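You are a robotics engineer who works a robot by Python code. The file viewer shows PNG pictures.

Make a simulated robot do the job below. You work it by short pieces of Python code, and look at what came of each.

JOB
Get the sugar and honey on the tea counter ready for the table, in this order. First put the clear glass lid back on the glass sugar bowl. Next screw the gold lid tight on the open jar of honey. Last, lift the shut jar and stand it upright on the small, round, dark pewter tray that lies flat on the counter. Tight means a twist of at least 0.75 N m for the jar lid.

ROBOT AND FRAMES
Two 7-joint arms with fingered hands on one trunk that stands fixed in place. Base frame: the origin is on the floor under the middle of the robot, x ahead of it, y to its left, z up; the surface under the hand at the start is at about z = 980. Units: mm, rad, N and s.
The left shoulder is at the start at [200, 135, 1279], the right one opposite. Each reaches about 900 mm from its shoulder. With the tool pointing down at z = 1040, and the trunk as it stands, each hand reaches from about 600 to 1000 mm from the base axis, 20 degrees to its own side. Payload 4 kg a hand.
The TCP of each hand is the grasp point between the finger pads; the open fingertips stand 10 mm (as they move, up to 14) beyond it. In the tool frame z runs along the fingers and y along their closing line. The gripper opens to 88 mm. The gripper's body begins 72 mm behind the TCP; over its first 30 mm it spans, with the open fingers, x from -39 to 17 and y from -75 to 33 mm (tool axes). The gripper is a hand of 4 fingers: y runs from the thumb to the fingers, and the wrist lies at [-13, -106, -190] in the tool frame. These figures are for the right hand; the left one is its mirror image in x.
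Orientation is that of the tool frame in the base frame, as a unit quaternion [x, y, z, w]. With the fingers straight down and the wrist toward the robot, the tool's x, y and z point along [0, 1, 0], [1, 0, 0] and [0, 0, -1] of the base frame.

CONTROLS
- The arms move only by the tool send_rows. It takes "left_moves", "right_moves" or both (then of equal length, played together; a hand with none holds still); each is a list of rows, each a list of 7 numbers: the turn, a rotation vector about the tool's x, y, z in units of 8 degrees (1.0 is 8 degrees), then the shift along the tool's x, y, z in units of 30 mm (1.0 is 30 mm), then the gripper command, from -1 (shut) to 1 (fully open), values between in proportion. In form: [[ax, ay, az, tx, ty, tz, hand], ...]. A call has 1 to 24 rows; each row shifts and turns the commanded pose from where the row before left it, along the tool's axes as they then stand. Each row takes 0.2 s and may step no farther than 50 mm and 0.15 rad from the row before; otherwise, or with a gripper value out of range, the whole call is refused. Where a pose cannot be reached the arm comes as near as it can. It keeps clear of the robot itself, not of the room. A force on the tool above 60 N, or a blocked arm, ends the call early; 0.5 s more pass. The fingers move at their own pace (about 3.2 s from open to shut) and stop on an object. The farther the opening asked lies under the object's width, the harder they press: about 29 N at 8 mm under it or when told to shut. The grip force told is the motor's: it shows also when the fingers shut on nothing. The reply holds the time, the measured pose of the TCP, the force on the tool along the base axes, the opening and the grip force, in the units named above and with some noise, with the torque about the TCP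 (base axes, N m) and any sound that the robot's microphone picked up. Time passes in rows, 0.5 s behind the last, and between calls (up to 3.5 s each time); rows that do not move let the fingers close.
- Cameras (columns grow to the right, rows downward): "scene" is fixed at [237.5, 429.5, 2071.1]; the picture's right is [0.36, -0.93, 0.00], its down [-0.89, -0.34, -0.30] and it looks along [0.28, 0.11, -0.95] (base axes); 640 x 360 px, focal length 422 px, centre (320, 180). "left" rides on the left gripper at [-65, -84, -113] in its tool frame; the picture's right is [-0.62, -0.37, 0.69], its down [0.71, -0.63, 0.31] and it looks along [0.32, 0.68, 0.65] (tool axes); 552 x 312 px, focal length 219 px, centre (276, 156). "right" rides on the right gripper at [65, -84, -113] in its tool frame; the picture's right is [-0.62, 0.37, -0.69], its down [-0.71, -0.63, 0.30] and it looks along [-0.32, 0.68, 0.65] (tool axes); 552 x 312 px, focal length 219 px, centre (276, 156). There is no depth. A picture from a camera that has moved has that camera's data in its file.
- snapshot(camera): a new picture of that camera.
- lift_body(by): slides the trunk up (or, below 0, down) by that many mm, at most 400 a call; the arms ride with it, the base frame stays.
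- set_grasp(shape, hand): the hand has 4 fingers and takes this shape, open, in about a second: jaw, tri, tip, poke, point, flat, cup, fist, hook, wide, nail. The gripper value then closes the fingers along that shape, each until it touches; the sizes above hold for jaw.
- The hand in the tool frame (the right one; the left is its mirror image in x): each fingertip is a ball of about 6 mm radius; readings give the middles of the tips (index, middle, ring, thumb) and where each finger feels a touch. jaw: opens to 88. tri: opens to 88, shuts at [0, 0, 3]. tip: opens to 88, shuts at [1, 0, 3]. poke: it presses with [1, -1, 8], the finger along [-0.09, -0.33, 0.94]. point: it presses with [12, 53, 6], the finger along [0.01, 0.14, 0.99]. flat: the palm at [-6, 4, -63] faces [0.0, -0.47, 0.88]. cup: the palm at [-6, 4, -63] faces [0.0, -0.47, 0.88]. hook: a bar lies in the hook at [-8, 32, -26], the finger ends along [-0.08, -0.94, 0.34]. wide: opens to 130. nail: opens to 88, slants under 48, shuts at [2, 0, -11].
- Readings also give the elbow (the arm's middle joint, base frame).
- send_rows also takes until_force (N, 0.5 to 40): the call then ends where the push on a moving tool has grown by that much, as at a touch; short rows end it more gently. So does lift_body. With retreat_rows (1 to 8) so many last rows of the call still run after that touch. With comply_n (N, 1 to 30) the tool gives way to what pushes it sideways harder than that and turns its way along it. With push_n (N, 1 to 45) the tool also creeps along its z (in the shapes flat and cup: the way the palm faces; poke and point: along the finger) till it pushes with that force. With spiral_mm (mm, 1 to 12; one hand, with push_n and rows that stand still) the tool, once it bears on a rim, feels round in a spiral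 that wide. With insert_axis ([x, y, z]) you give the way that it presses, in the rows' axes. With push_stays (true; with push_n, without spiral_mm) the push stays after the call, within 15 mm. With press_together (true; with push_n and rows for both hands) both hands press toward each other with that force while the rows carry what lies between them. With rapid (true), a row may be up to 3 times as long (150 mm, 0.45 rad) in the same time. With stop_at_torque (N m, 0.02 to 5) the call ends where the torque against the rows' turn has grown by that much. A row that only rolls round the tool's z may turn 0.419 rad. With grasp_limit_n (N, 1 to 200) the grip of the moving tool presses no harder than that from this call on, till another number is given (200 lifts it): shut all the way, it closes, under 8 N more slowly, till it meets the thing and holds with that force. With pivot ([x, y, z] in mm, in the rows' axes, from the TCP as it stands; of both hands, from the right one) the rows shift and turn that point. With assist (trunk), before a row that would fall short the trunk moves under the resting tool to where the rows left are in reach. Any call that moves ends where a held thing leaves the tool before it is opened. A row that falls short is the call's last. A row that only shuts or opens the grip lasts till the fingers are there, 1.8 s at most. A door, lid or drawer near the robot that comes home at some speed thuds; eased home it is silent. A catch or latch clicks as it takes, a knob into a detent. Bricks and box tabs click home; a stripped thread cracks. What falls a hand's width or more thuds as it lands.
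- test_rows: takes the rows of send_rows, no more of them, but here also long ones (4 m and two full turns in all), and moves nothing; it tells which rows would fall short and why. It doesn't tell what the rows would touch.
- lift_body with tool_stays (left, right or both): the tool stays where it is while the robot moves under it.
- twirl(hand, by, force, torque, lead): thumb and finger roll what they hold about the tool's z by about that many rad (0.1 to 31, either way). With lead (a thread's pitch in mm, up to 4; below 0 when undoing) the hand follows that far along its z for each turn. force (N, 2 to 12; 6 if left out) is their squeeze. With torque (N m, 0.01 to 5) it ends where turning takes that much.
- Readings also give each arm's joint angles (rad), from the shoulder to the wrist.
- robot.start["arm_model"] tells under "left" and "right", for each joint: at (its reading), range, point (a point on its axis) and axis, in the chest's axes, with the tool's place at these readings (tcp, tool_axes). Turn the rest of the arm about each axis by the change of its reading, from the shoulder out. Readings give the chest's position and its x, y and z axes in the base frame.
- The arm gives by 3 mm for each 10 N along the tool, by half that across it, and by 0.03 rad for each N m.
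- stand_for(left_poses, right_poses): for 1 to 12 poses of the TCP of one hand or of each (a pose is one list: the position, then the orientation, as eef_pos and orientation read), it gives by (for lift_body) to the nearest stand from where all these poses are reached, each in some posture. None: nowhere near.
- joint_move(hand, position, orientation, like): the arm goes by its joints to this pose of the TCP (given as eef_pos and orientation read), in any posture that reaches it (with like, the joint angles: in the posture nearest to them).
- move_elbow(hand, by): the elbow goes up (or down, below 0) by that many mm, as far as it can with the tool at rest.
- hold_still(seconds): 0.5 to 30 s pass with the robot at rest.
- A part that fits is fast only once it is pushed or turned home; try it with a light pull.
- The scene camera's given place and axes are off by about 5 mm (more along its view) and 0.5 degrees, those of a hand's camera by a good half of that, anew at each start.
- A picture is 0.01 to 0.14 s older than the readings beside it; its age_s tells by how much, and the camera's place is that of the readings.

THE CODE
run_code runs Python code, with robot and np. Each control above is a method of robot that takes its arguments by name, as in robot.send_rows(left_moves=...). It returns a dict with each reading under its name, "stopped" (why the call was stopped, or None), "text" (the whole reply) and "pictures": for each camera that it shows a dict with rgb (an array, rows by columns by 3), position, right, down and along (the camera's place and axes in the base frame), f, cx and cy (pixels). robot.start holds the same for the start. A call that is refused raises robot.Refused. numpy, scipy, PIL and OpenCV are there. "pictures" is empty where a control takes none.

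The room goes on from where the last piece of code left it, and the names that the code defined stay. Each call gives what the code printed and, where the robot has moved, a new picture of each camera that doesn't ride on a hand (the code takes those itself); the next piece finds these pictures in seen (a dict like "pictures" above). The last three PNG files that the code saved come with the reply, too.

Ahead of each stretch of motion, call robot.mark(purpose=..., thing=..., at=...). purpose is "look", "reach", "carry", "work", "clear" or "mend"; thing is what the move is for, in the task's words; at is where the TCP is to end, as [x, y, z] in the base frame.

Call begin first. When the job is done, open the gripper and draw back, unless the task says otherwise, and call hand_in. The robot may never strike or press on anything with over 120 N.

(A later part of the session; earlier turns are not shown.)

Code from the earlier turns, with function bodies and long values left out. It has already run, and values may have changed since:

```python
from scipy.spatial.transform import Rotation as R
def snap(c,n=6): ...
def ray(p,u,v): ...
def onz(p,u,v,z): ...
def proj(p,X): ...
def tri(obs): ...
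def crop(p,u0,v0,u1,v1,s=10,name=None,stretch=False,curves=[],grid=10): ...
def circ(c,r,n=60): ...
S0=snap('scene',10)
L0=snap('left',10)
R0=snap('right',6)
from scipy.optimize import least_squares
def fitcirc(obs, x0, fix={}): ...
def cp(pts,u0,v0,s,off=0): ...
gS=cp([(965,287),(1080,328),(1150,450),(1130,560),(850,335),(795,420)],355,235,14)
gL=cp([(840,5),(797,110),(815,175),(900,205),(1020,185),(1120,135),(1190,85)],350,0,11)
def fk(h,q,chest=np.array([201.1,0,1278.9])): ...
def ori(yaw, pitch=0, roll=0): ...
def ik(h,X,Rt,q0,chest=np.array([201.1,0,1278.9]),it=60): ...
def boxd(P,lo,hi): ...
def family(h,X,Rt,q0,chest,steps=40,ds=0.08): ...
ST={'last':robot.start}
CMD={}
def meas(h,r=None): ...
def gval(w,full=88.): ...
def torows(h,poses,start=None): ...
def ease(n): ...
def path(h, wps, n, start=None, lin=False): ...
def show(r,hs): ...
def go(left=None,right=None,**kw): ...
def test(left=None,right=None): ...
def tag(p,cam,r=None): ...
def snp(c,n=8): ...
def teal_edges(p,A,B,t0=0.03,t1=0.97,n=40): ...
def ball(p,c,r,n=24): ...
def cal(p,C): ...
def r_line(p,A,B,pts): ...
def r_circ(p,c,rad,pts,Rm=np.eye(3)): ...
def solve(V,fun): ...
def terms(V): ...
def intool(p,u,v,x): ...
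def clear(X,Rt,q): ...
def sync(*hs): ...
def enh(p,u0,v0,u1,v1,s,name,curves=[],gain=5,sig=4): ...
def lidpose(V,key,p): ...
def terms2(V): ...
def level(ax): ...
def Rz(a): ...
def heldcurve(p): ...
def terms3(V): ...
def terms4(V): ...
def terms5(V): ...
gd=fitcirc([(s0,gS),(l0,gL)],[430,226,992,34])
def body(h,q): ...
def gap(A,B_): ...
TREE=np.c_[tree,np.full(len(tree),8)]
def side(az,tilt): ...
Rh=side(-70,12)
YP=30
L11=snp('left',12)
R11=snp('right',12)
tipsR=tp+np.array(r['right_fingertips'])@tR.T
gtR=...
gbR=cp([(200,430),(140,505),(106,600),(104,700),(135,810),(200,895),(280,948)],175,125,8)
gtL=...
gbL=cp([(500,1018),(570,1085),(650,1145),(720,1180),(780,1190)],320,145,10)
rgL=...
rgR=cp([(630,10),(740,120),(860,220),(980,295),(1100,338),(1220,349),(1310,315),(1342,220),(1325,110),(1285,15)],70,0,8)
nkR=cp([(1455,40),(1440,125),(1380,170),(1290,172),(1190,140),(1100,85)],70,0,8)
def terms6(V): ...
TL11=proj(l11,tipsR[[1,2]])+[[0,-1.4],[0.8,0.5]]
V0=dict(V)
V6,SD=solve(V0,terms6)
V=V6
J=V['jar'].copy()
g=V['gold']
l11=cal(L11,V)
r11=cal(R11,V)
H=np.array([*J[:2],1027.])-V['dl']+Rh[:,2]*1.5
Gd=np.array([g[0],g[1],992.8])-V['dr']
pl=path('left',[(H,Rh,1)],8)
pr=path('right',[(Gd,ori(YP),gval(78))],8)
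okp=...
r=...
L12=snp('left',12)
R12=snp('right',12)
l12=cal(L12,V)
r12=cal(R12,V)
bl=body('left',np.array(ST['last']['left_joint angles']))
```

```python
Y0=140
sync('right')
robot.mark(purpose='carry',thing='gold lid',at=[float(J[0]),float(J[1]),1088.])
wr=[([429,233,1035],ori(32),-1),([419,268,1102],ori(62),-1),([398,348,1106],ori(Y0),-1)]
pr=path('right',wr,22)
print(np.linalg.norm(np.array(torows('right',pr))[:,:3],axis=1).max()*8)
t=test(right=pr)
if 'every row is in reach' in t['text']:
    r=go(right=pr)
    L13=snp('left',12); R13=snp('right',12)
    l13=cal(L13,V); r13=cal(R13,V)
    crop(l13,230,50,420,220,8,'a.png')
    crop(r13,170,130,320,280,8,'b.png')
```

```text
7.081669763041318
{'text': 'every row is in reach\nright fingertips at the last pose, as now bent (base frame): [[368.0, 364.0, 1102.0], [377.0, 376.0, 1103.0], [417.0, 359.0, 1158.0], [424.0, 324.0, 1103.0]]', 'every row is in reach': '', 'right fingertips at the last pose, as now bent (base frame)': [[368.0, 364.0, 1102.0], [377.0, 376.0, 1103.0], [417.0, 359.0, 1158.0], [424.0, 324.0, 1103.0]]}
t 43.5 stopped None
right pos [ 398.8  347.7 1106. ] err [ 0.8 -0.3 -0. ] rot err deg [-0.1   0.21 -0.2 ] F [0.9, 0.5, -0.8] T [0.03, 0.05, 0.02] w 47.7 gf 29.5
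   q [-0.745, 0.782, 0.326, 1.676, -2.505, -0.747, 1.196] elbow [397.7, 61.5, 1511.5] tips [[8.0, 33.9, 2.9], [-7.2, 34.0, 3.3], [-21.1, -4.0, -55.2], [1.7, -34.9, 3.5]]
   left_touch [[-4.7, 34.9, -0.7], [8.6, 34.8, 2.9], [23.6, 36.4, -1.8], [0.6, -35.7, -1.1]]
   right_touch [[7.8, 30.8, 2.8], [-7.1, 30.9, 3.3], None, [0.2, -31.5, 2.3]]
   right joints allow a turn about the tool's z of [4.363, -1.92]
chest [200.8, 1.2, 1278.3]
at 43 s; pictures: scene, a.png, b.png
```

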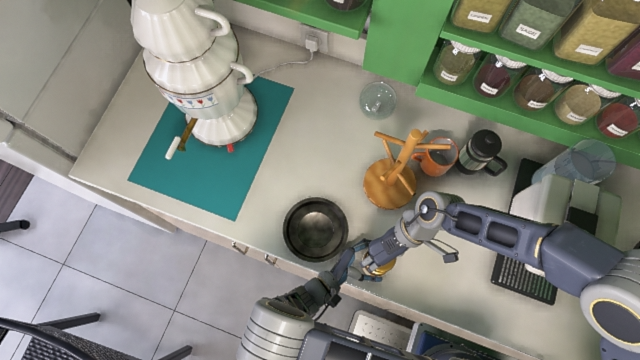

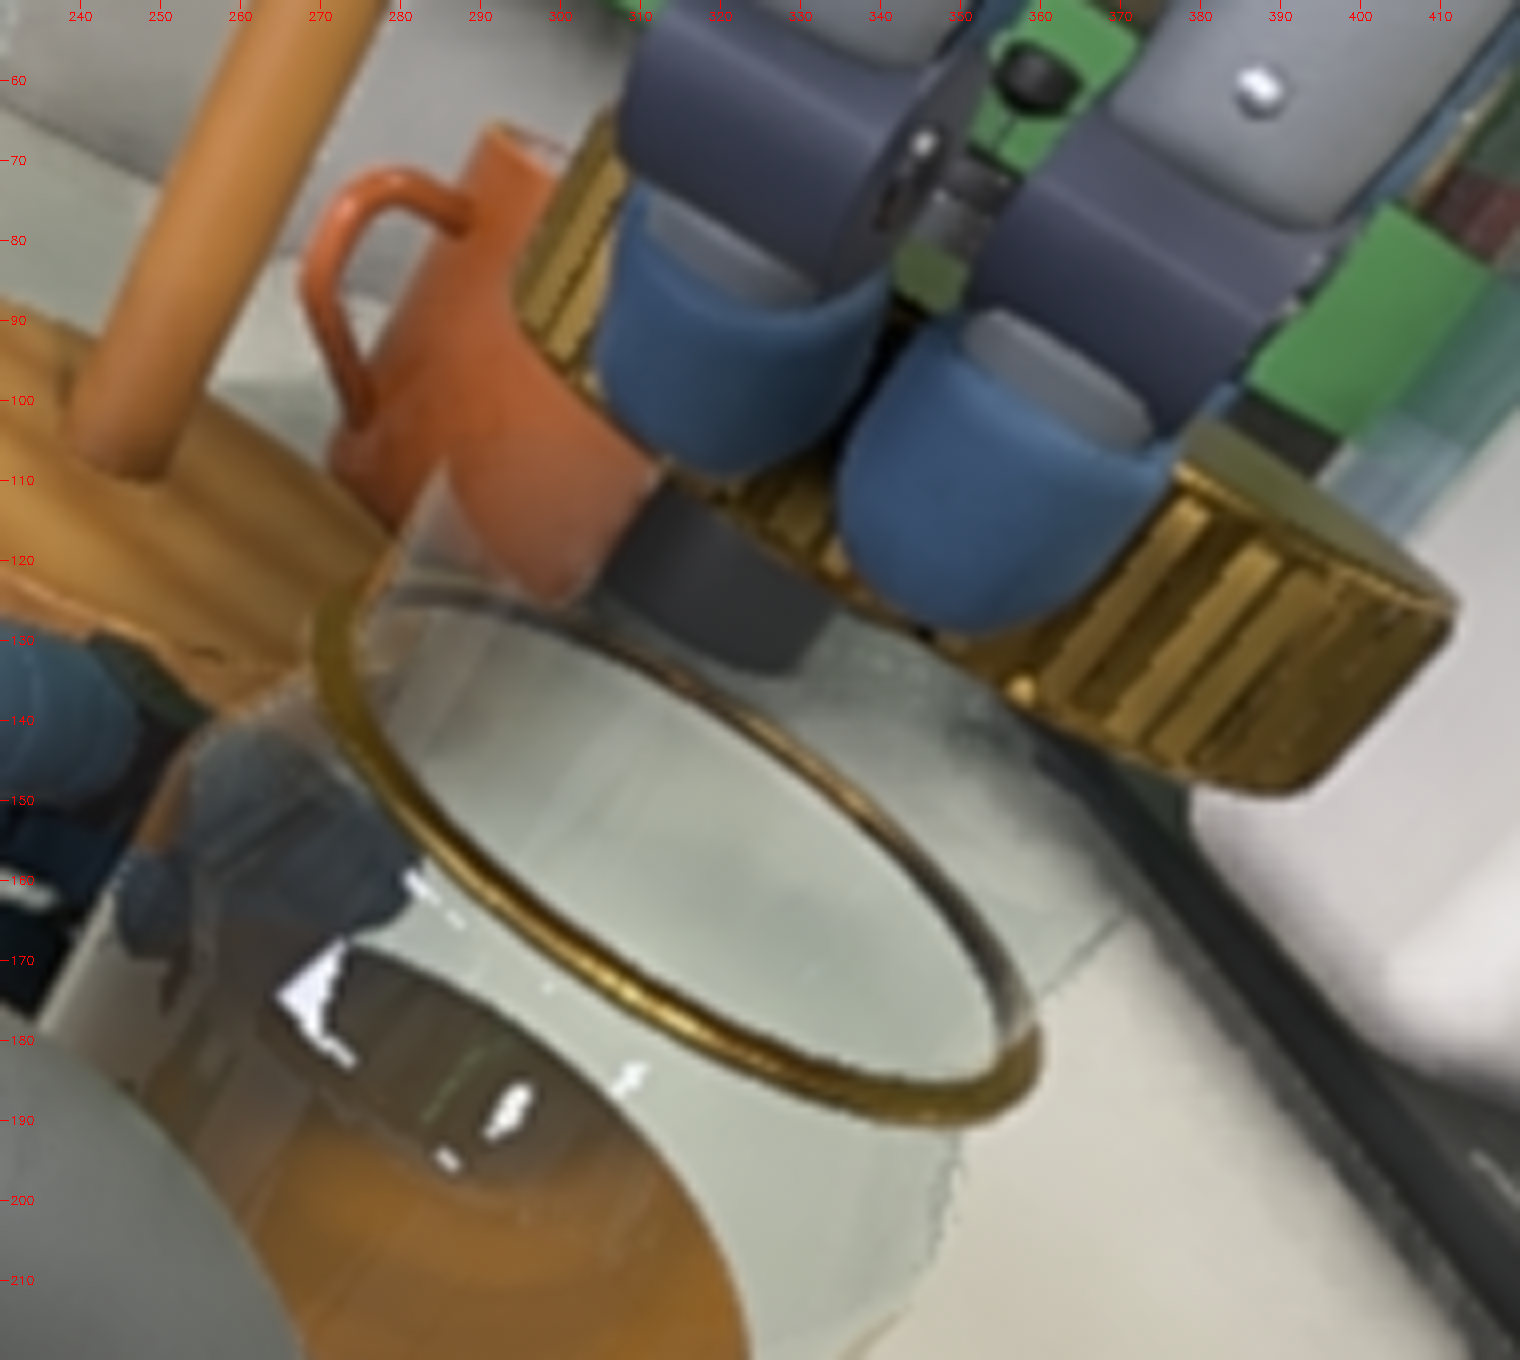

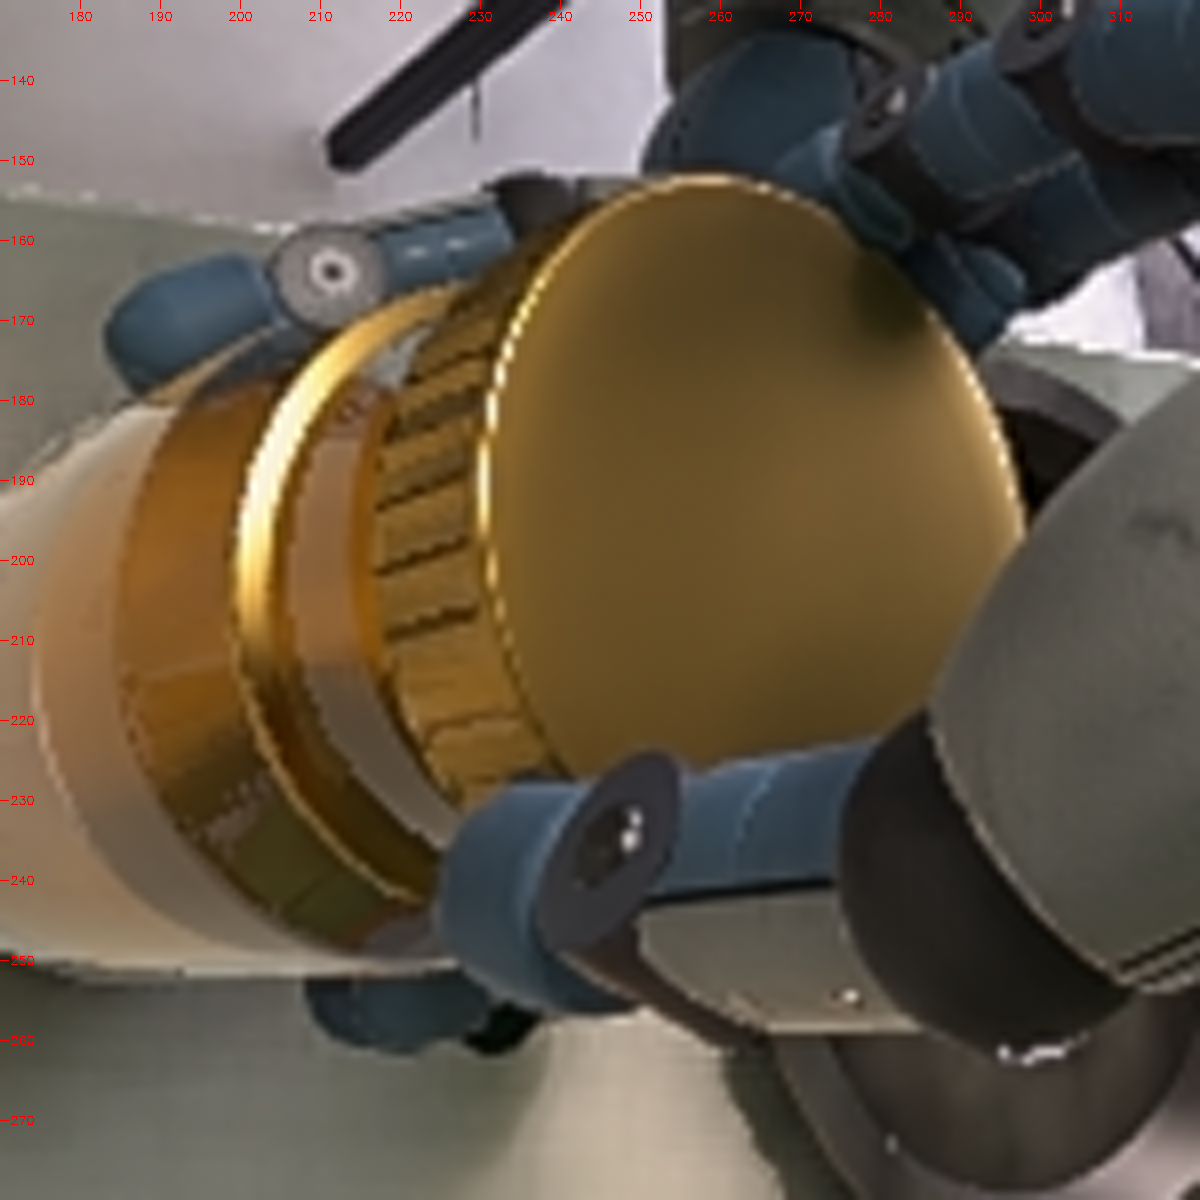

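```python
rgL13=cp([(335,640),(350,735),(410,825),(500,910),(620,992),(740,1056),(850,1095),(950,1103),(1018,1055),(985,945),(900,842),(790,752),(660,672),(540,620),(430,596)],230,50,8)
gbL13=cp([(512,300),(545,360),(600,412),(680,482),(760,545),(830,598),(960,680),(1060,735),(1160,775),(1250,798),(1305,790)],230,50,8)
gtL13=cp([(1185,470),(1280,530),(1380,583),(1450,608),(1400,555),(1300,485),(1205,422)],230,50,8)
gtR13=cp([(710,176),(790,194),(870,243),(940,315),(995,410),(1022,510),(560,772),(510,665),(484,550),(484,440),(508,335),(560,245),(630,192)],170,130,8)
gbR13=cp([(460,285),(412,360),(380,450),(374,560),(390,665),(425,755),(452,805)],170,130,8)
rgR13=cp([(420,312),(350,350),(295,420),(262,510),(256,600),(272,700),(312,790),(370,860),(420,895)],170,130,8)
def t13(W):
    a=dict(l13);b=dict(r13); a['position']=a['position']+W['dl']; b['position']=b['position']+W['dr']
    Rl=R.from_rotvec([*np.radians(W['lid'][3:5]),0]).as_matrix(); Rj=R.from_rotvec([*np.radians(W['jar'][3:5]),0]).as_matrix()
    c=W['lid'][:3]; s=W['s']; cb=c-Rl[:,2]*s[0]; j=W['jar'][:3]
    return [W['dl']/1.,W['dr']/1.,(s-[13.9,31.6,32.4,30.58])/[.7,.4,.4,.2],W['jar'][3:5]/.5,r_circ(a,j,s[3],rgL13,Rj)/.7,r_circ(b,j,s[3],rgR13,Rj)/.7,
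      r_circ(a,c,s[1],gtL13,Rl)/1.,r_circ(b,c,s[1],gtR13,Rl)/.6,r_circ(a,cb,s[2],gbL13,Rl)/1.,r_circ(b,cb,s[2],gbR13,Rl)/.6]
W,SD=solve(dict(dl=[0,0,0],dr=[0,0,0],lid=[398,348,1110,0,0],jar=[*J[:3],0,0],s=[13.9,31.6,32.4,30.58]),t13)
for kk in W: print(kk,W[kk],SD[kk])
print([round(float(np.sqrt(np.mean(np.square(t)))),2) for t in t13(W)])
tp,tR=meas('right'); print('lid top in tool',tR.T@(W['lid'][:3]-W['dr']-tp))
```

```text
dl [-1.06  0.75  0.69] [1.34 1.1  1.12]
dr [ 1.06 -0.75 -0.69] [1.34 1.1  1.12]
lid [ 397.91  346.24 1109.71    0.13    1.3 ] [1.39 1.14 1.08 0.47 0.84]
jar [ 396.94  347.86 1069.98   -0.81   -0.03] [1.33 1.06 1.19 0.45 0.32]
s [12.78 31.05 32.32 30.51] [0.48 0.28 0.27 0.18]
[0.85, 0.85, 1.07, 1.14, 0.39, 0.37, 2.46, 0.63, 0.77, 0.35]
lid top in tool [ 1.82  1.04 -4.39]
at 43 s; pictures: none, as the robot has not moved
```

```python
for p in (R0,R11,R12,R13):
    tp_,tR_=p['tool']; print(tR_.T@(p['position']-tp_))
p0=CMD['right'][0].copy()+[-0.7,1.8,0]; Rr=ori(Y0)
pr=[(p0-[0,0,dz],Rr,-1) for dz in [3,6,9,11,12.5,14,15.5,17,18.5,20,21.5,23,24.5,26]]
r=go(right=pr,until_force=4)
print(r['left_contact_force'],r['left_ft_torque'])
L14=snp('left',8); R14=snp('right',8)
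l14=cal(L14,V); r14=cal(R14,V)
crop(l14,230,50,420,220,7,'a.png')
crop(r14,170,130,320,280,7,'b.png')
```

```text
[  65.9  -84.5 -114.1]
[  64.88  -85.39 -114.52]
[  66.04  -86.3  -115.89]
[  66.82  -83.29 -114.7 ]
t 46.4 stopped stopped in row 12 (right hand): the force on the tool changed by as much as was asked; the commanded pose now lies on the row's line, as far along as the tool got
right pos [ 397.2  350.  1085.2] err [-0.1  0.2  5.2] rot err deg [-0.15  0.31 -0.2 ] F [-0.9, -0.8, 0.9] T [0.05, 0.02, 0.01] w 47.7 gf 28.7
   q [-0.752, 0.824, 0.326, 1.669, -2.492, -0.716, 1.168] elbow [402.8, 69.2, 1494.9] tips [[8.4, 34.0, 3.5], [-7.2, 34.0, 3.3], [-21.1, -4.0, -55.2], [1.7, -34.9, 3.5]]
   left_touch [[-4.2, 34.9, 0.4], [8.9, 35.4, 2.6], [24.1, 35.8, -0.5], [-0.6, -35.1, -0.4]]
   right_touch [[8.2, 30.8, 2.9], [-7.1, 31.0, 2.2], None, [1.0, -31.9, 2.0]]
   right joints allow a turn about the tool's z of [4.363, -1.745]
   stopped in row 12 (right hand) the force on the tool changed by as much as was asked; the commanded pose now lies on the row's line, as far along as the tool got
chest [200.9, 1.1, 1278.3]
[1.3, 1.7, 1.6] [-0.05, -0.02, -0.04]
at 46 s; pictures: scene, a.png, b.png
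```

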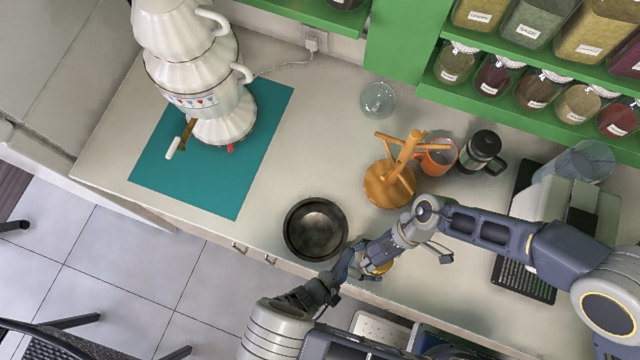

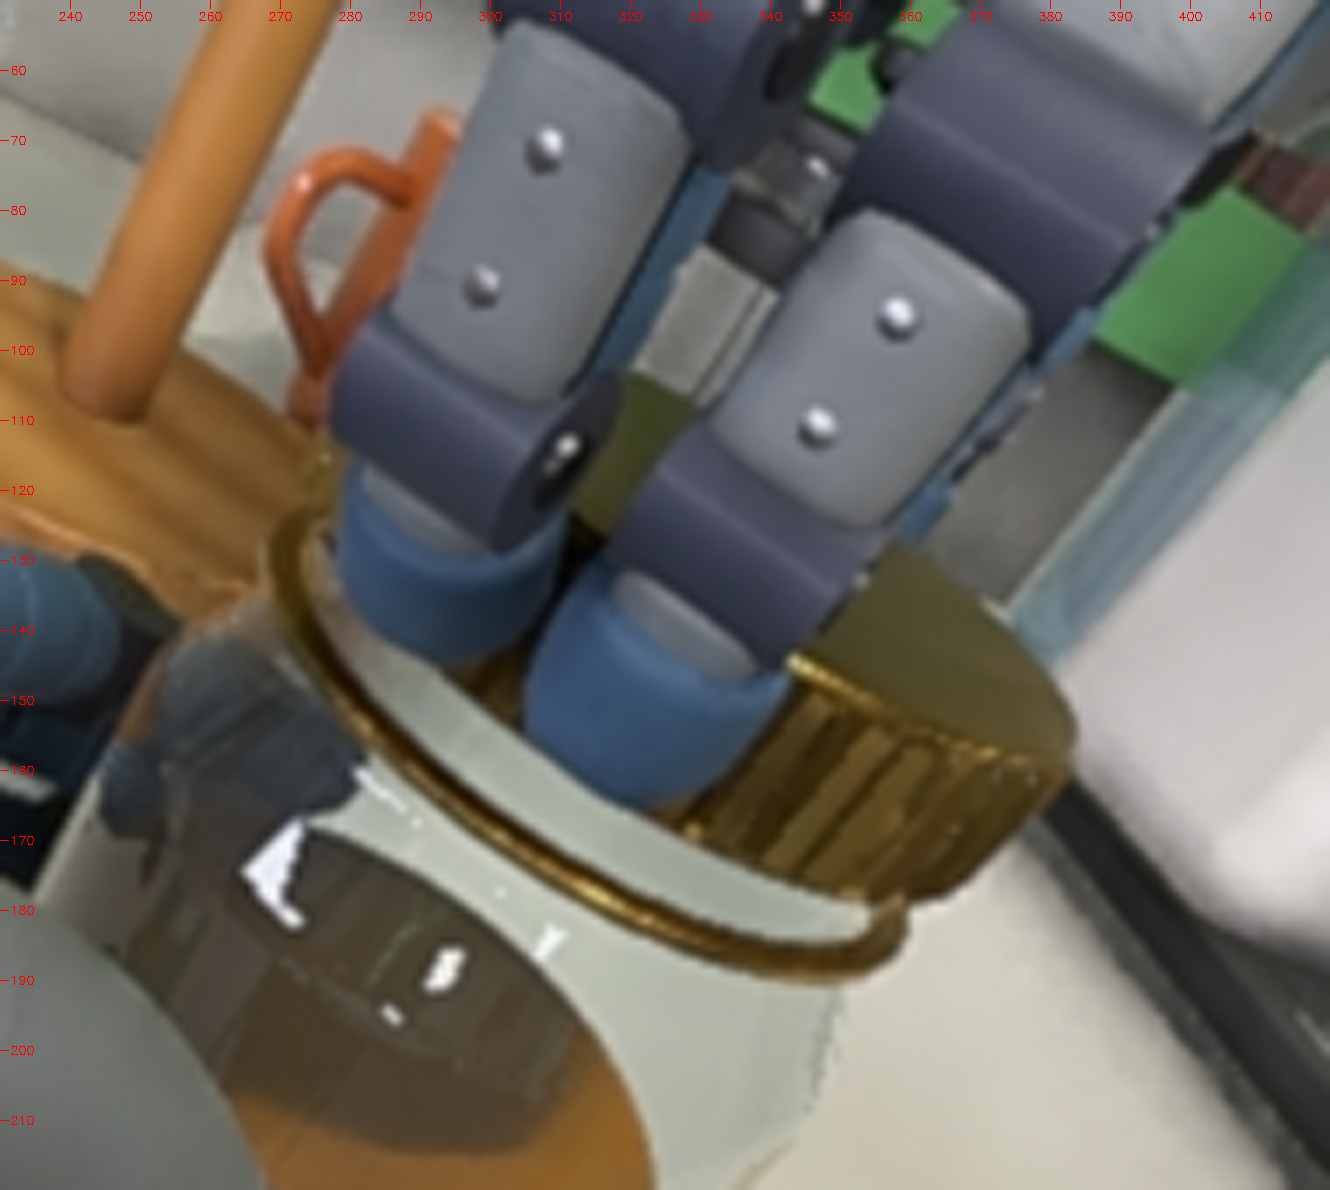

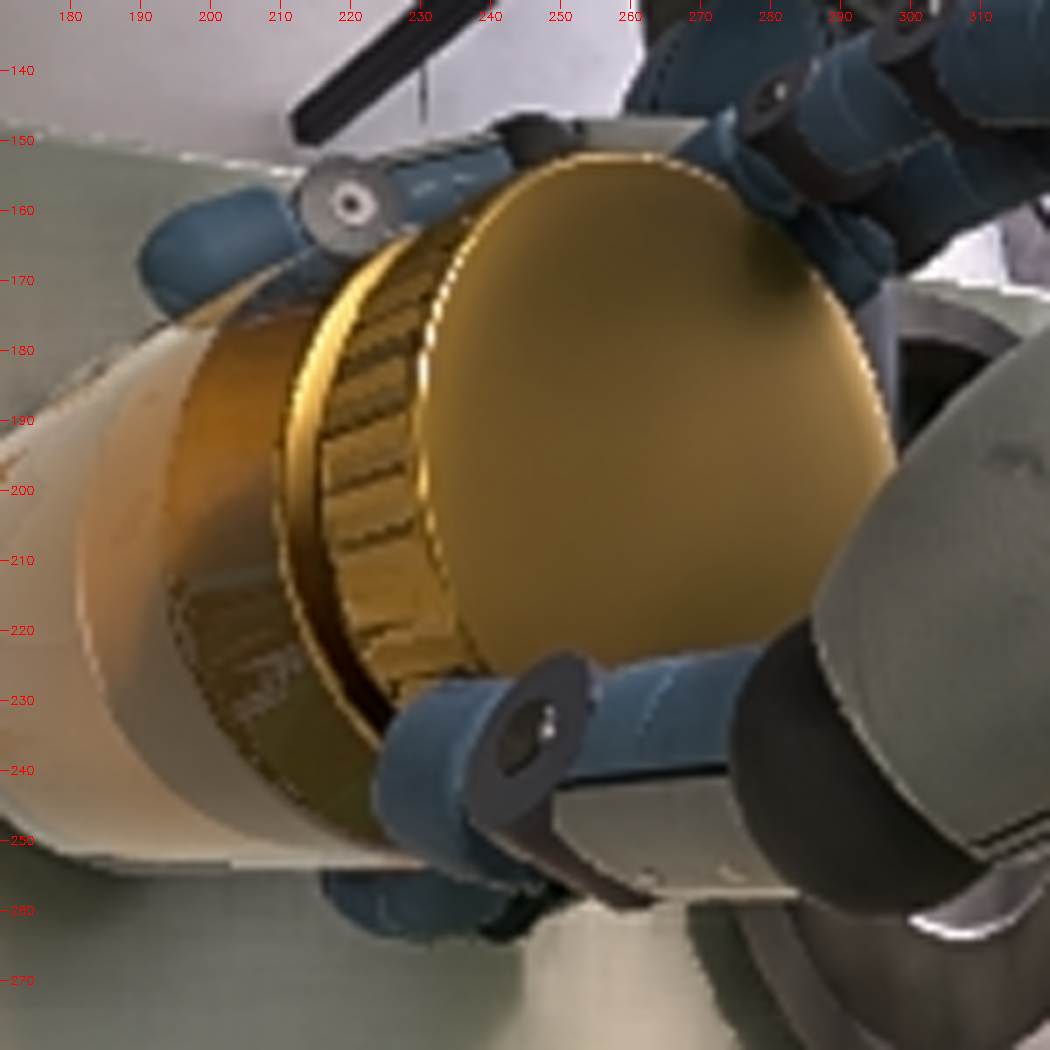

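```python
robot.mark(purpose='work',thing='gold lid',at=[float(x) for x in meas('right')[0]])
def yawof(Rm): return np.degrees(np.arctan2(Rm[1,1],Rm[0,1]))
def twist(steps,grip=-1,**kw):
    r=robot.send_rows(right_moves=[[0,0,float(s)/8,0,0,0,grip] for s in steps],**kw); ST['last']=r; sync('right'); CMD['right'][2]=grip
    show(r,['right','left']); print('yaw',yawof(meas('right')[1]),'z axis',meas('right')[1][:,2]*57.3); return r
steps=[4,7]+[9]*20+[6,3]
t=robot.test_rows(right_moves=[[0,0,s/8,0,0,0,-1] for s in steps]); print(t['text'])
if 'every row is in reach' in t['text']:
    r=twist(steps,push_n=6,stop_at_torque=0.4)
    L15=snp('left',6); R15=snp('right',6)
    crop(L15,200,50,420,250,6,'a.png')
    crop(R15,0,0,552,312,3,'b.png',grid=50)
```

```text
every row is in reach
right fingertips at the last pose, as now bent (base frame): [[422.0, 324.0, 1083.0], [409.0, 316.0, 1083.0], [378.0, 342.0, 1141.0], [381.0, 380.0, 1083.0]]
t 51.6 stopped None
right pos [ 398.7  349.9 1082.8] err [0. 0. 0.] rot err deg [0. 0. 0.] F [1.5, 1.9, 5.9] T [-0.11, -0.03, 0.09] w 47.5 gf 29.0
   q [-0.894, 1.141, 0.848, 1.314, -1.03, 1.707, 2.936] elbow [388.6, 146.8, 1405.4] tips [[8.0, 33.9, 2.8], [-7.2, 34.0, 3.3], [-21.1, -4.0, -55.2], [1.7, -34.9, 3.5]]
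left pos [ 396.9  345.9 1026.4] err [-1.56 -0.38 -0.39] rot err deg [-0.35 -0.27  0.19] F [-1.6, -1.9, 0.7] T [0.03, -0.13, -0.06] w 58.1 gf 28.7
   q [1.653, 1.211, 0.183, 2.053, 1.002, 1.204, -1.702] elbow [177.7, 484.0, 1370.4] tips [[-5.5, 37.5, 2.1], [9.2, 38.2, 3.3], [23.6, 39.3, -0.1], [-0.2, -38.5, 1.5]]
   left_touch [[-5.4, 35.3, 0.1], [9.3, 35.4, 3.4], [22.8, 35.9, 0.1], [0.2, -34.9, -1.6]]
   right_touch [[6.8, 31.2, 2.6], [-6.9, 30.9, 2.8], None, [0.2, -32.5, 2.1]]
   right joints allow a turn about the tool's z of [0.698, -5.061]
chest [200.7, 1.3, 1278.3]
yaw -59.98217264668263 z axis [  0.    0.  -57.3]
at 52 s; pictures: scene, a.png, b.png
```

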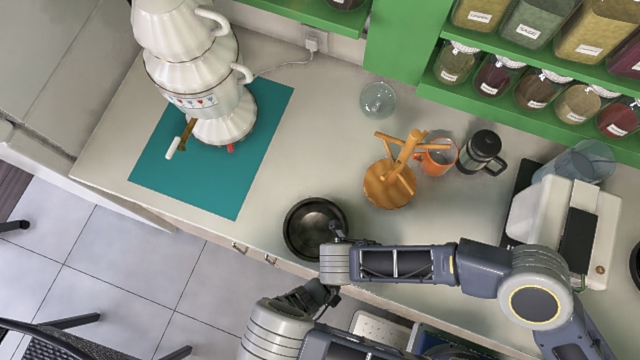

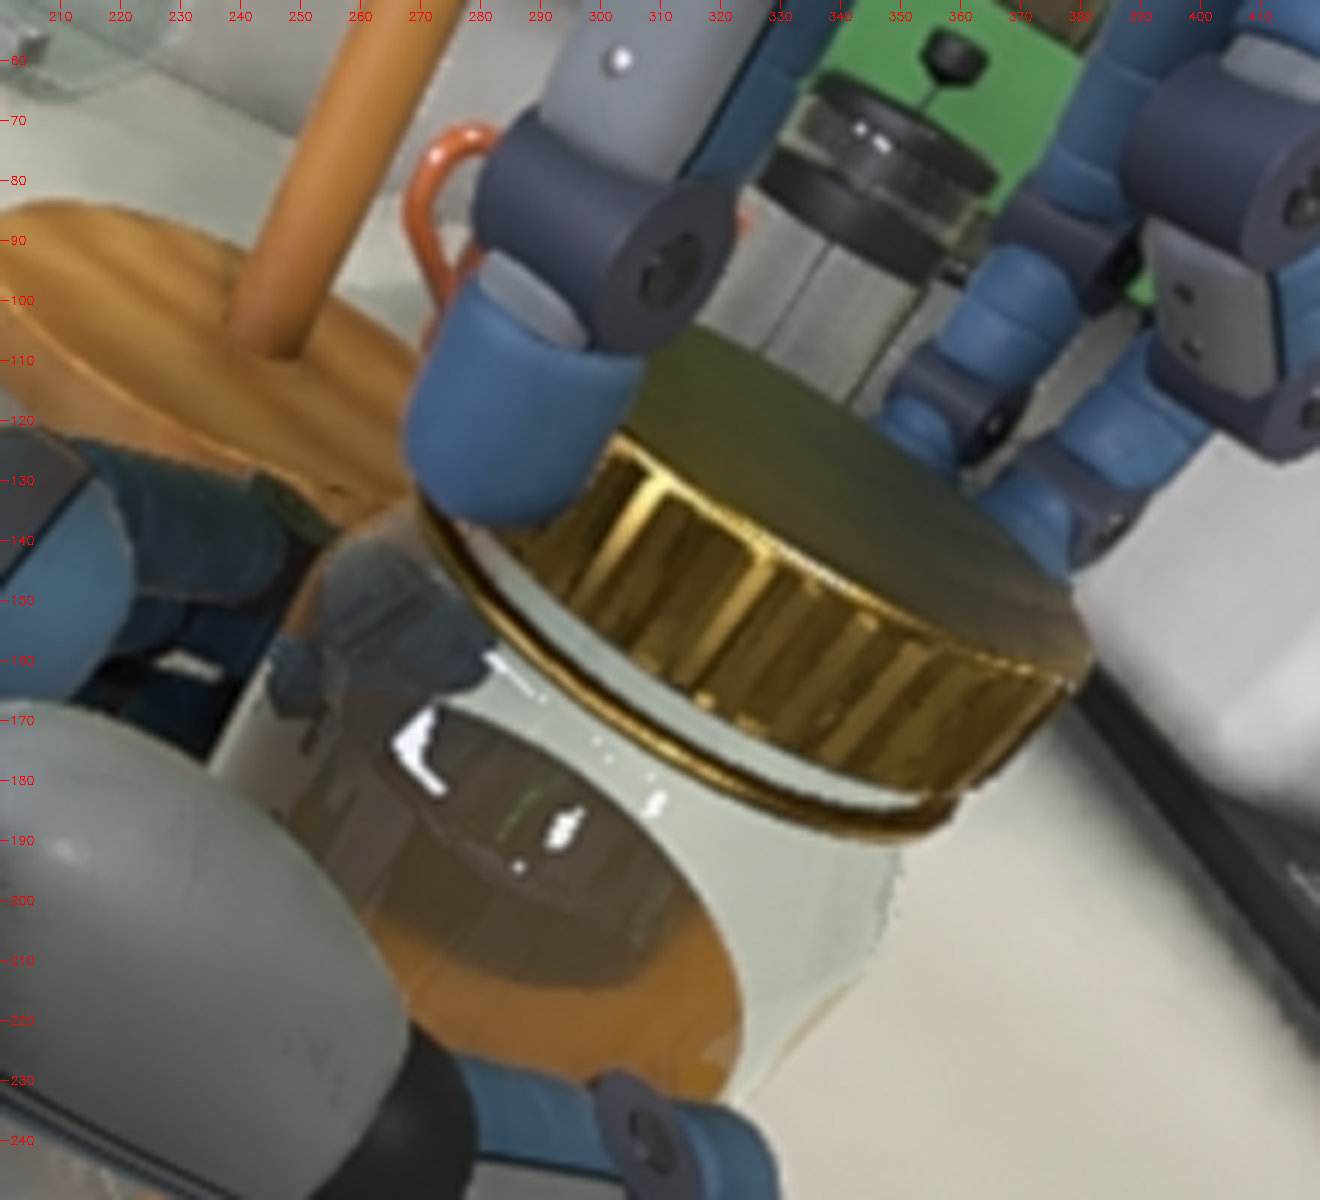

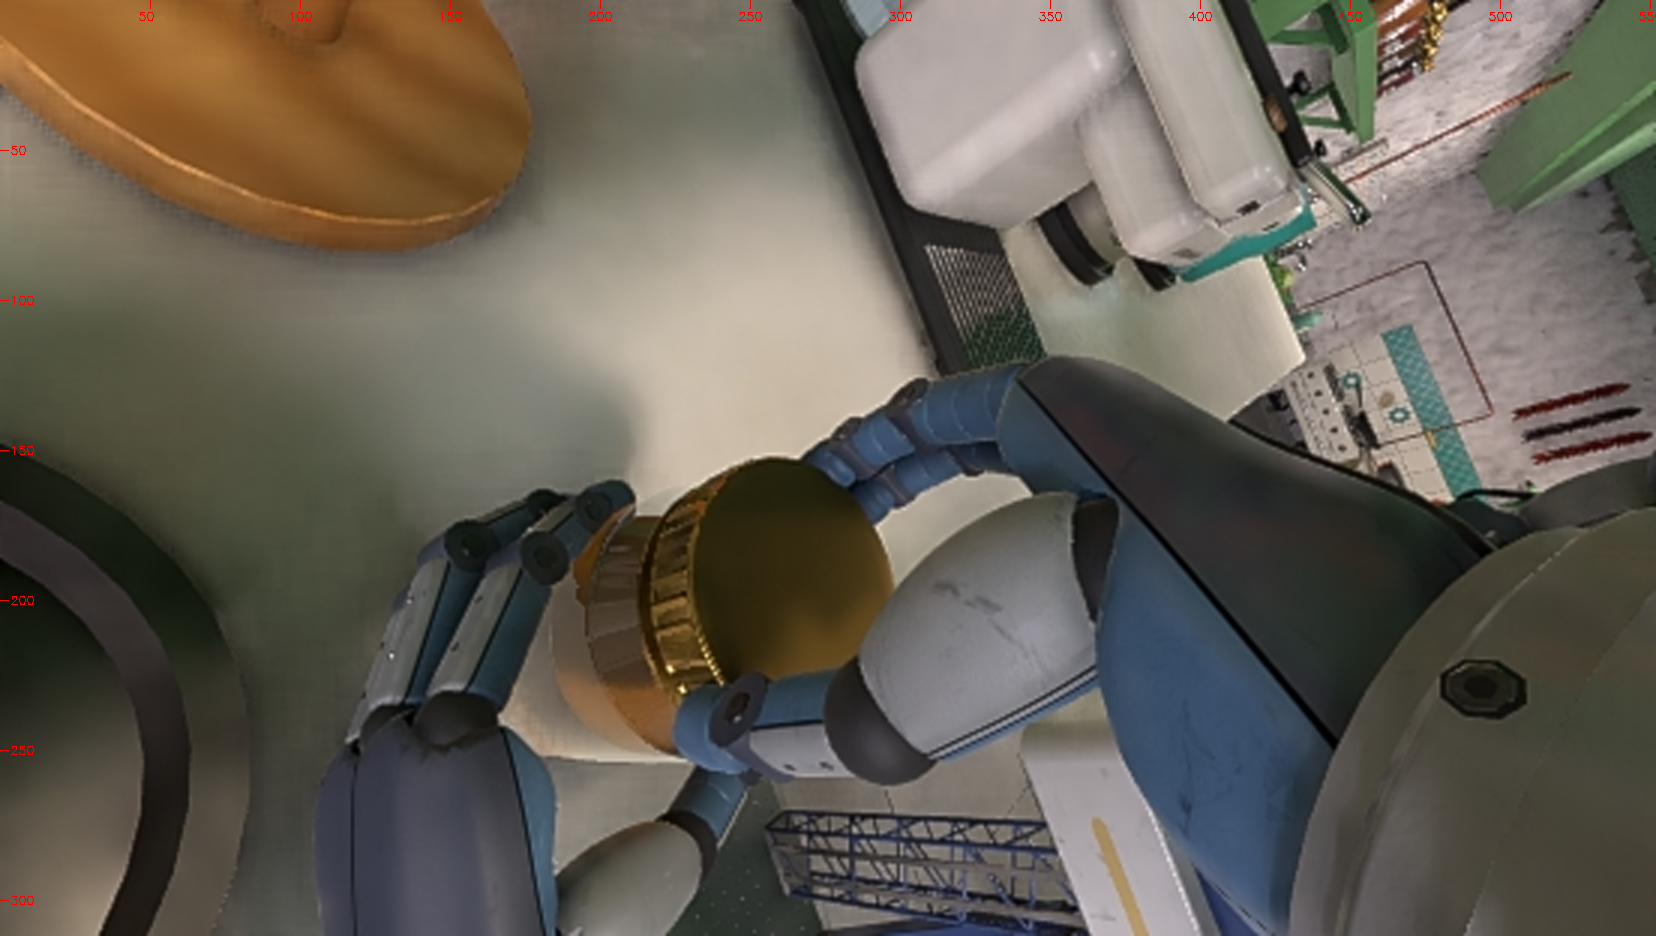

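```python
q=np.array(ST['last']['right_joint angles']); p_=meas('right')[0]; worst=999
for yw in range(-60,132,2):
    q,e=ik('right',p_,ori(yw),q,it=200); b=body('right',q); m=int((boxd(b[:,:3],[440,-90,980],[800,88,1215])-b[:,3]).min()); worst=min(worst,m)
    if yw%30==10: print('T',yw,q,round(e,3),fk('right',q)[2][3].round(),'mach',m)
go_=gval(78)
back=[8,15,20,21,21,21,21,21,19,15,8]
rows=[[0,0,0,0,0,0,go_]]+[[0,0,-s/8,0,0,0,go_] for s in back]
t=robot.test_rows(right_moves=rows); print(t['text'],sum(back),worst)
if 'every row is in reach' in t['text'] and worst>30:
    r=robot.send_rows(right_moves=rows); ST['last']=r; sync('right'); CMD['right'][2]=go_; show(r,['right','left']); print(yawof(meas('right')[1]))
    L16=snp('left',6); R16=snp('right',6)
    crop(L16,200,50,420,250,6,'a.png')
    crop(R16,170,130,320,280,7,'b.png')
```

```text
T -50 [-0.89  1.12  0.85  1.38 -1.11  1.66  2.83] 0.0 [ 390.  142. 1413.] mach 130
T -20 [-0.83  1.04  0.88  1.64 -1.37  1.47  2.57] 0.0 [ 398.  121. 1442.] mach 142
T 10 [-0.72  0.97  0.91  1.87 -1.64  1.23  2.32] 0.0 [ 413.   90. 1466.] mach 146
T 40 [-0.57  0.92  0.93  2.02 -1.92  0.93  2.03] 0.0 [ 436.   52. 1480.] mach 133
T 70 [-0.44  0.91  0.93  2.04 -2.08  0.55  1.64] 0.0 [ 456.   18. 1484.] mach 107
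T 100 [-0.62  0.77  0.53  1.94 -1.97 -0.1   1.18] 0.0 [ 410.   39. 1517.] mach 111
T 130 [-0.77  0.8   0.3   1.74 -2.35 -0.59  1.17] 0.0 [ 396.   69. 1505.] mach 130
every row is in reach
right fingertips at the last pose, as now bent (base frame): [[369.0, 370.0, 1077.0], [381.0, 380.0, 1077.0], [416.0, 359.0, 1135.0], [419.0, 321.0, 1077.0]] 190 102
t 55.9 stopped None
right pos [ 395.8  349.6 1080.1] err [0. 0. 0.] rot err deg [0. 0. 0.] F [-0.5, 0.4, -0.4] T [0.04, 0.0, -0.03] w 77.0 gf 0.1
   q [-0.707, 0.81, 0.38, 1.754, -2.423, -0.555, 1.218] elbow [405.5, 59.7, 1501.1] tips [[7.6, 44.8, 2.5], [-7.7, 44.5, 2.9], [-21.6, -5.9, -47.0], [-0.2, -46.2, 2.2]]
left pos [ 397.1  346.2 1026.6] err [-1.36 -0.08 -0.19] rot err deg [-0.14 -0.13  0.31] F [-1.1, -1.9, 0.9] T [-0.01, -0.05, 0.02] w 58.0 gf 28.4
   q [1.653, 1.208, 0.183, 2.053, 1.004, 1.204, -1.7] elbow [177.7, 484.0, 1370.4] tips [[-5.5, 37.5, 2.1], [9.2, 38.2, 3.3], [24.1, 38.8, 1.4], [-0.2, -38.5, 1.5]]
   left_touch [[-4.5, 35.3, 0.8], [8.5, 34.7, 2.6], [23.6, 36.0, -0.2], [0.2, -35.2, -1.2]]
   right joints allow a turn about the tool's z of [4.014, -1.745]
chest [202.4, 0.6, 1276.2]
129.98543695392272
at 56 s; pictures: scene, a.png, b.png
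```

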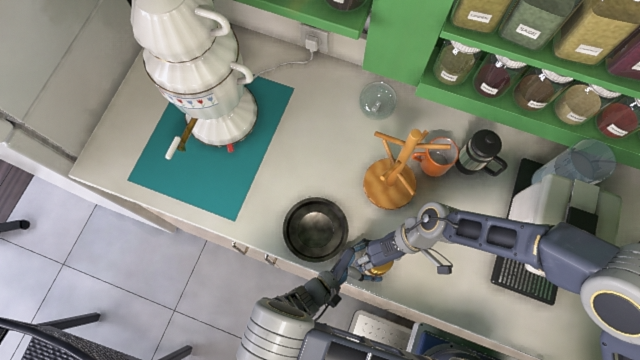

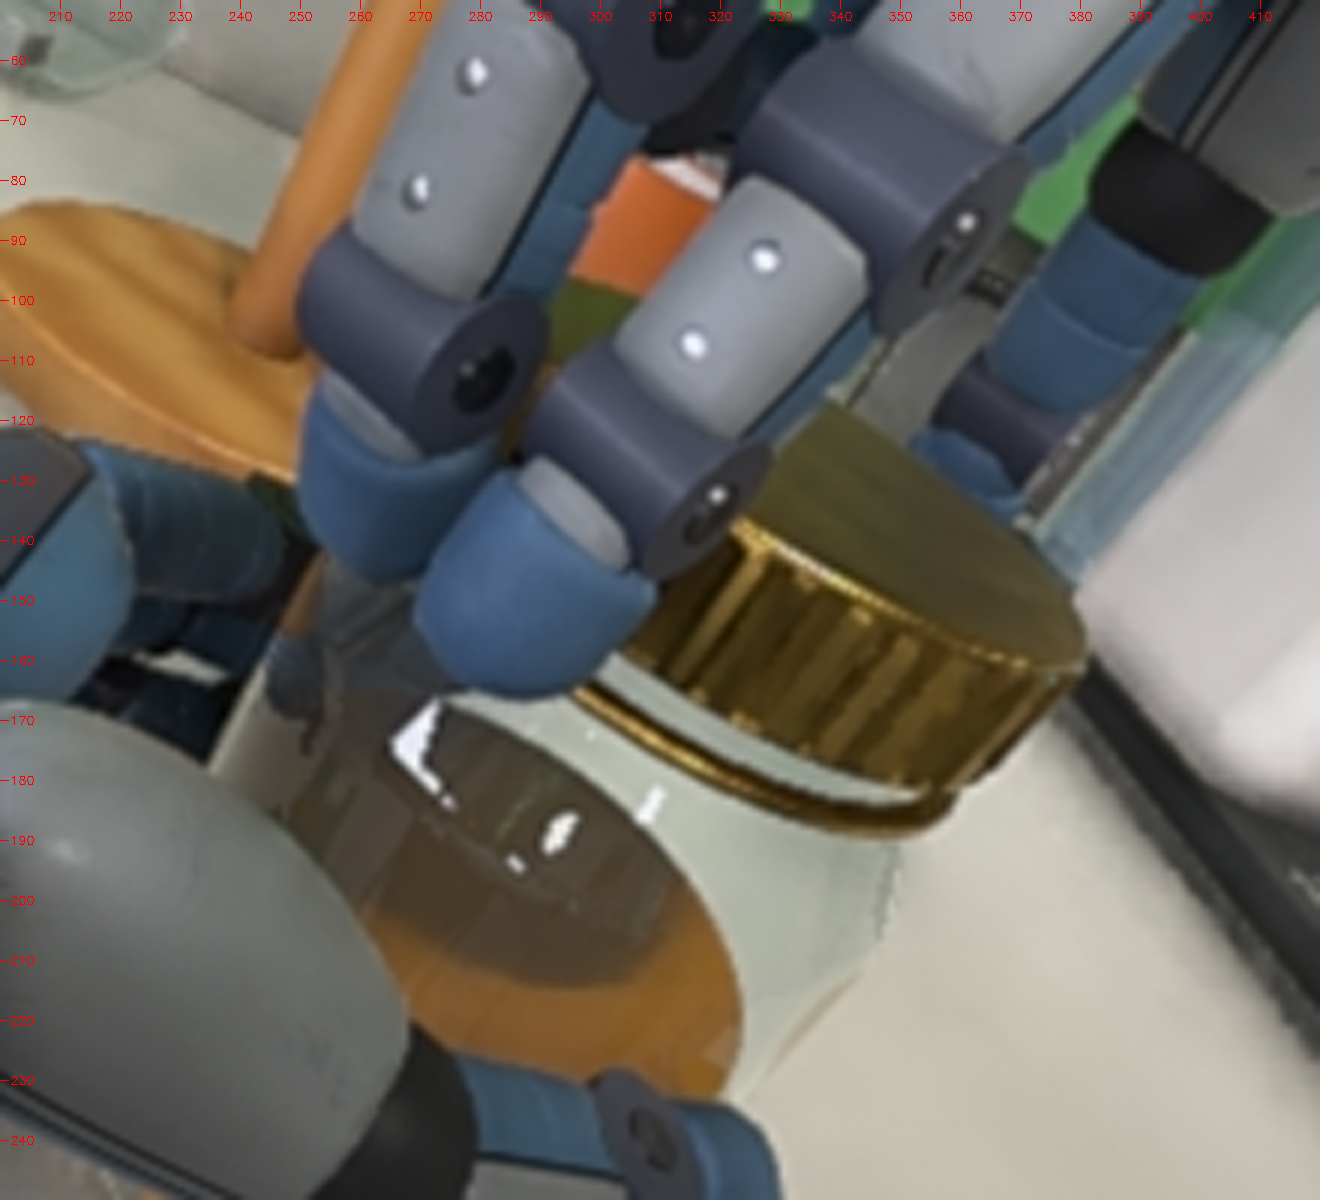

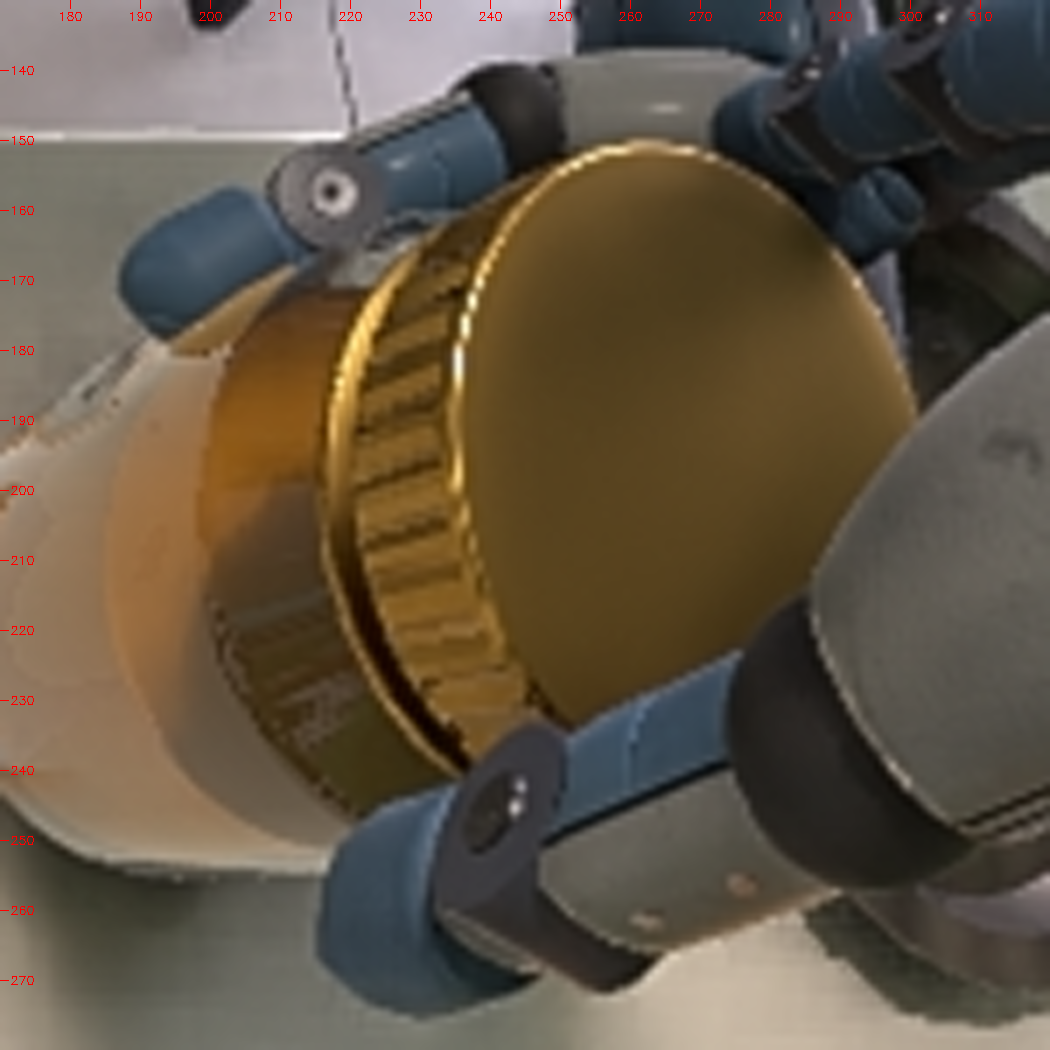

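```python
gtR16=cp([(650,144),(730,162),(800,205),(865,285),(910,385),(545,710),(500,640),(468,540),(455,430),(465,320),(505,228),(570,165)],170,130,7)
def lid_tool(p,pts):
    pc=cal(p,V); tp_,tR_=p['tool']; q=dict(pc); q['position']=np.array([65.9,-84.9,-114.8])+V['right'][:3]
    for k_ in ('right','down','along'): q[k_]=tR_.T@pc[k_]
    return least_squares(lambda c:r_circ(q,c,31.2,pts),[0,0,-4.]).x
a13=lid_tool(R13,gtR13); a16=lid_tool(R16,gtR16); print(a13,a16)
d=a16-np.array([0.5*a13[0],a13[1],a13[2]]); d[2]=np.clip(d[2],-3,-1.5); d[:2]=np.clip(d[:2],-2.5,2.5); print(d)
r=robot.send_rows(right_moves=[[0,0,0,*map(float,d/30),gval(72)],[0,0,0,0,0,0,-1],[0,0,0,0,0,0,-1]]); ST['last']=r; sync('right'); show(r,['right','left'])
if r['right_gripper_force']>20 and np.linalg.norm(r['right_contact_force'])<8:
    r=twist([4,6]+[8]*21+[5],push_n=5,stop_at_torque=0.3)
    L17=snp('left',6); R17=snp('right',6)
    crop(L17,200,50,420,290,5,'a.png')
    crop(R17,170,130,320,280,7,'b.png')
```

```text
[ 0.87 -0.4  -4.49] [ 0.74 -1.37 -9.87]
[ 0.3  -0.97 -3.  ]
t 58.0 stopped None
right pos [ 398.7  348.2 1083.4] err [0. 0. 0.] rot err deg [0. 0. 0.] F [-0.3, -0.3, -0.1] T [-0.04, 0.02, -0.11] w 48.4 gf 28.5
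   q [-0.707, 0.801, 0.377, 1.756, -2.421, -0.559, 1.223] elbow [406.2, 60.0, 1504.1] tips [[8.3, 35.4, 3.3], [-7.3, 34.7, 3.0], [-21.2, -6.2, -51.4], [1.3, -33.5, 3.1]]
left pos [ 397.2  346.3 1026.6] err [-1.26  0.02 -0.19] rot err deg [-0.19 -0.19  0.26] F [0.1, -1.6, 0.3] T [0.04, -0.04, 0.04] w 58.0 gf 28.6
   q [1.653, 1.208, 0.183, 2.054, 1.005, 1.203, -1.702] elbow [177.7, 484.0, 1370.4] tips [[-5.5, 37.5, 2.1], [9.2, 38.2, 3.3], [24.1, 38.8, 1.4], [-0.2, -38.5, 1.5]]
   left_mean force [-0.33, -0.92, 0.46]
   left_touch [[-5.1, 34.6, 0.0], [9.0, 34.4, 3.0], [23.8, 36.3, -0.4], [0.0, -35.2, -1.2]]
   right_mean force [-0.11, -0.65, -0.04]
   right_touch [[7.0, 32.3, 3.5], [-6.9, 31.3, 2.9], None, [0.1, -30.8, 1.6]]
   right joints allow a turn about the tool's z of [4.014, -1.92]
chest [202.4, 0.6, 1276.2]
t 60.3 stopped stopped in row 10 (right hand): the torque grew by the amount asked; the commanded pose is now the measured one
right pos [ 395.9  349.3 1082.2] err [0. 0. 0.] rot err deg [0. 0. 0.] F [1.1, 0.7, 0.8] T [0.02, -0.04, 0.28] w 47.1 gf 29.2
   q [-0.393, 0.93, 0.977, 2.053, -2.082, 0.538, 1.555] elbow [467.7, 7.4, 1478.5] tips [[7.5, 34.1, 2.8], [-7.3, 34.7, 3.0], [-21.3, -3.0, -54.6], [0.2, -34.4, 2.0]]
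left pos [ 398.9  346.3 1028.1] err [0.44 0.02 1.31] rot err deg [-0.23 -0.1  -0.68] F [-1.1, -1.8, 0.0] T [0.03, -0.04, -0.23] w 57.7 gf 29.0
   q [1.644, 1.208, 0.182, 2.044, 0.993, 1.21, -1.689] elbow [178.0, 485.1, 1374.1] tips [[-5.5, 37.5, 2.1], [9.2, 38.2, 3.3], [22.7, 40.5, 0.7], [1.1, -37.9, 2.0]]
   left_touch [[-5.0, 35.4, -0.7], [9.3, 34.8, 2.8], [23.6, 35.4, 0.0], [0.5, -35.2, -1.8]]
   right_touch [[6.9, 31.3, 3.2], [-6.9, 31.6, 3.6], None, [0.3, -30.8, 2.1]]
   right joints allow a turn about the tool's z of [3.142, -2.793]
   stopped in row 10 (right hand) the torque grew by the amount asked; the commanded pose is now the measured one
chest [202.5, 0.5, 1276.1]
yaw 73.67399159083692 z axis [ -0.29   0.39 -57.3 ]
at 60 s; pictures: scene, a.png, b.png
```

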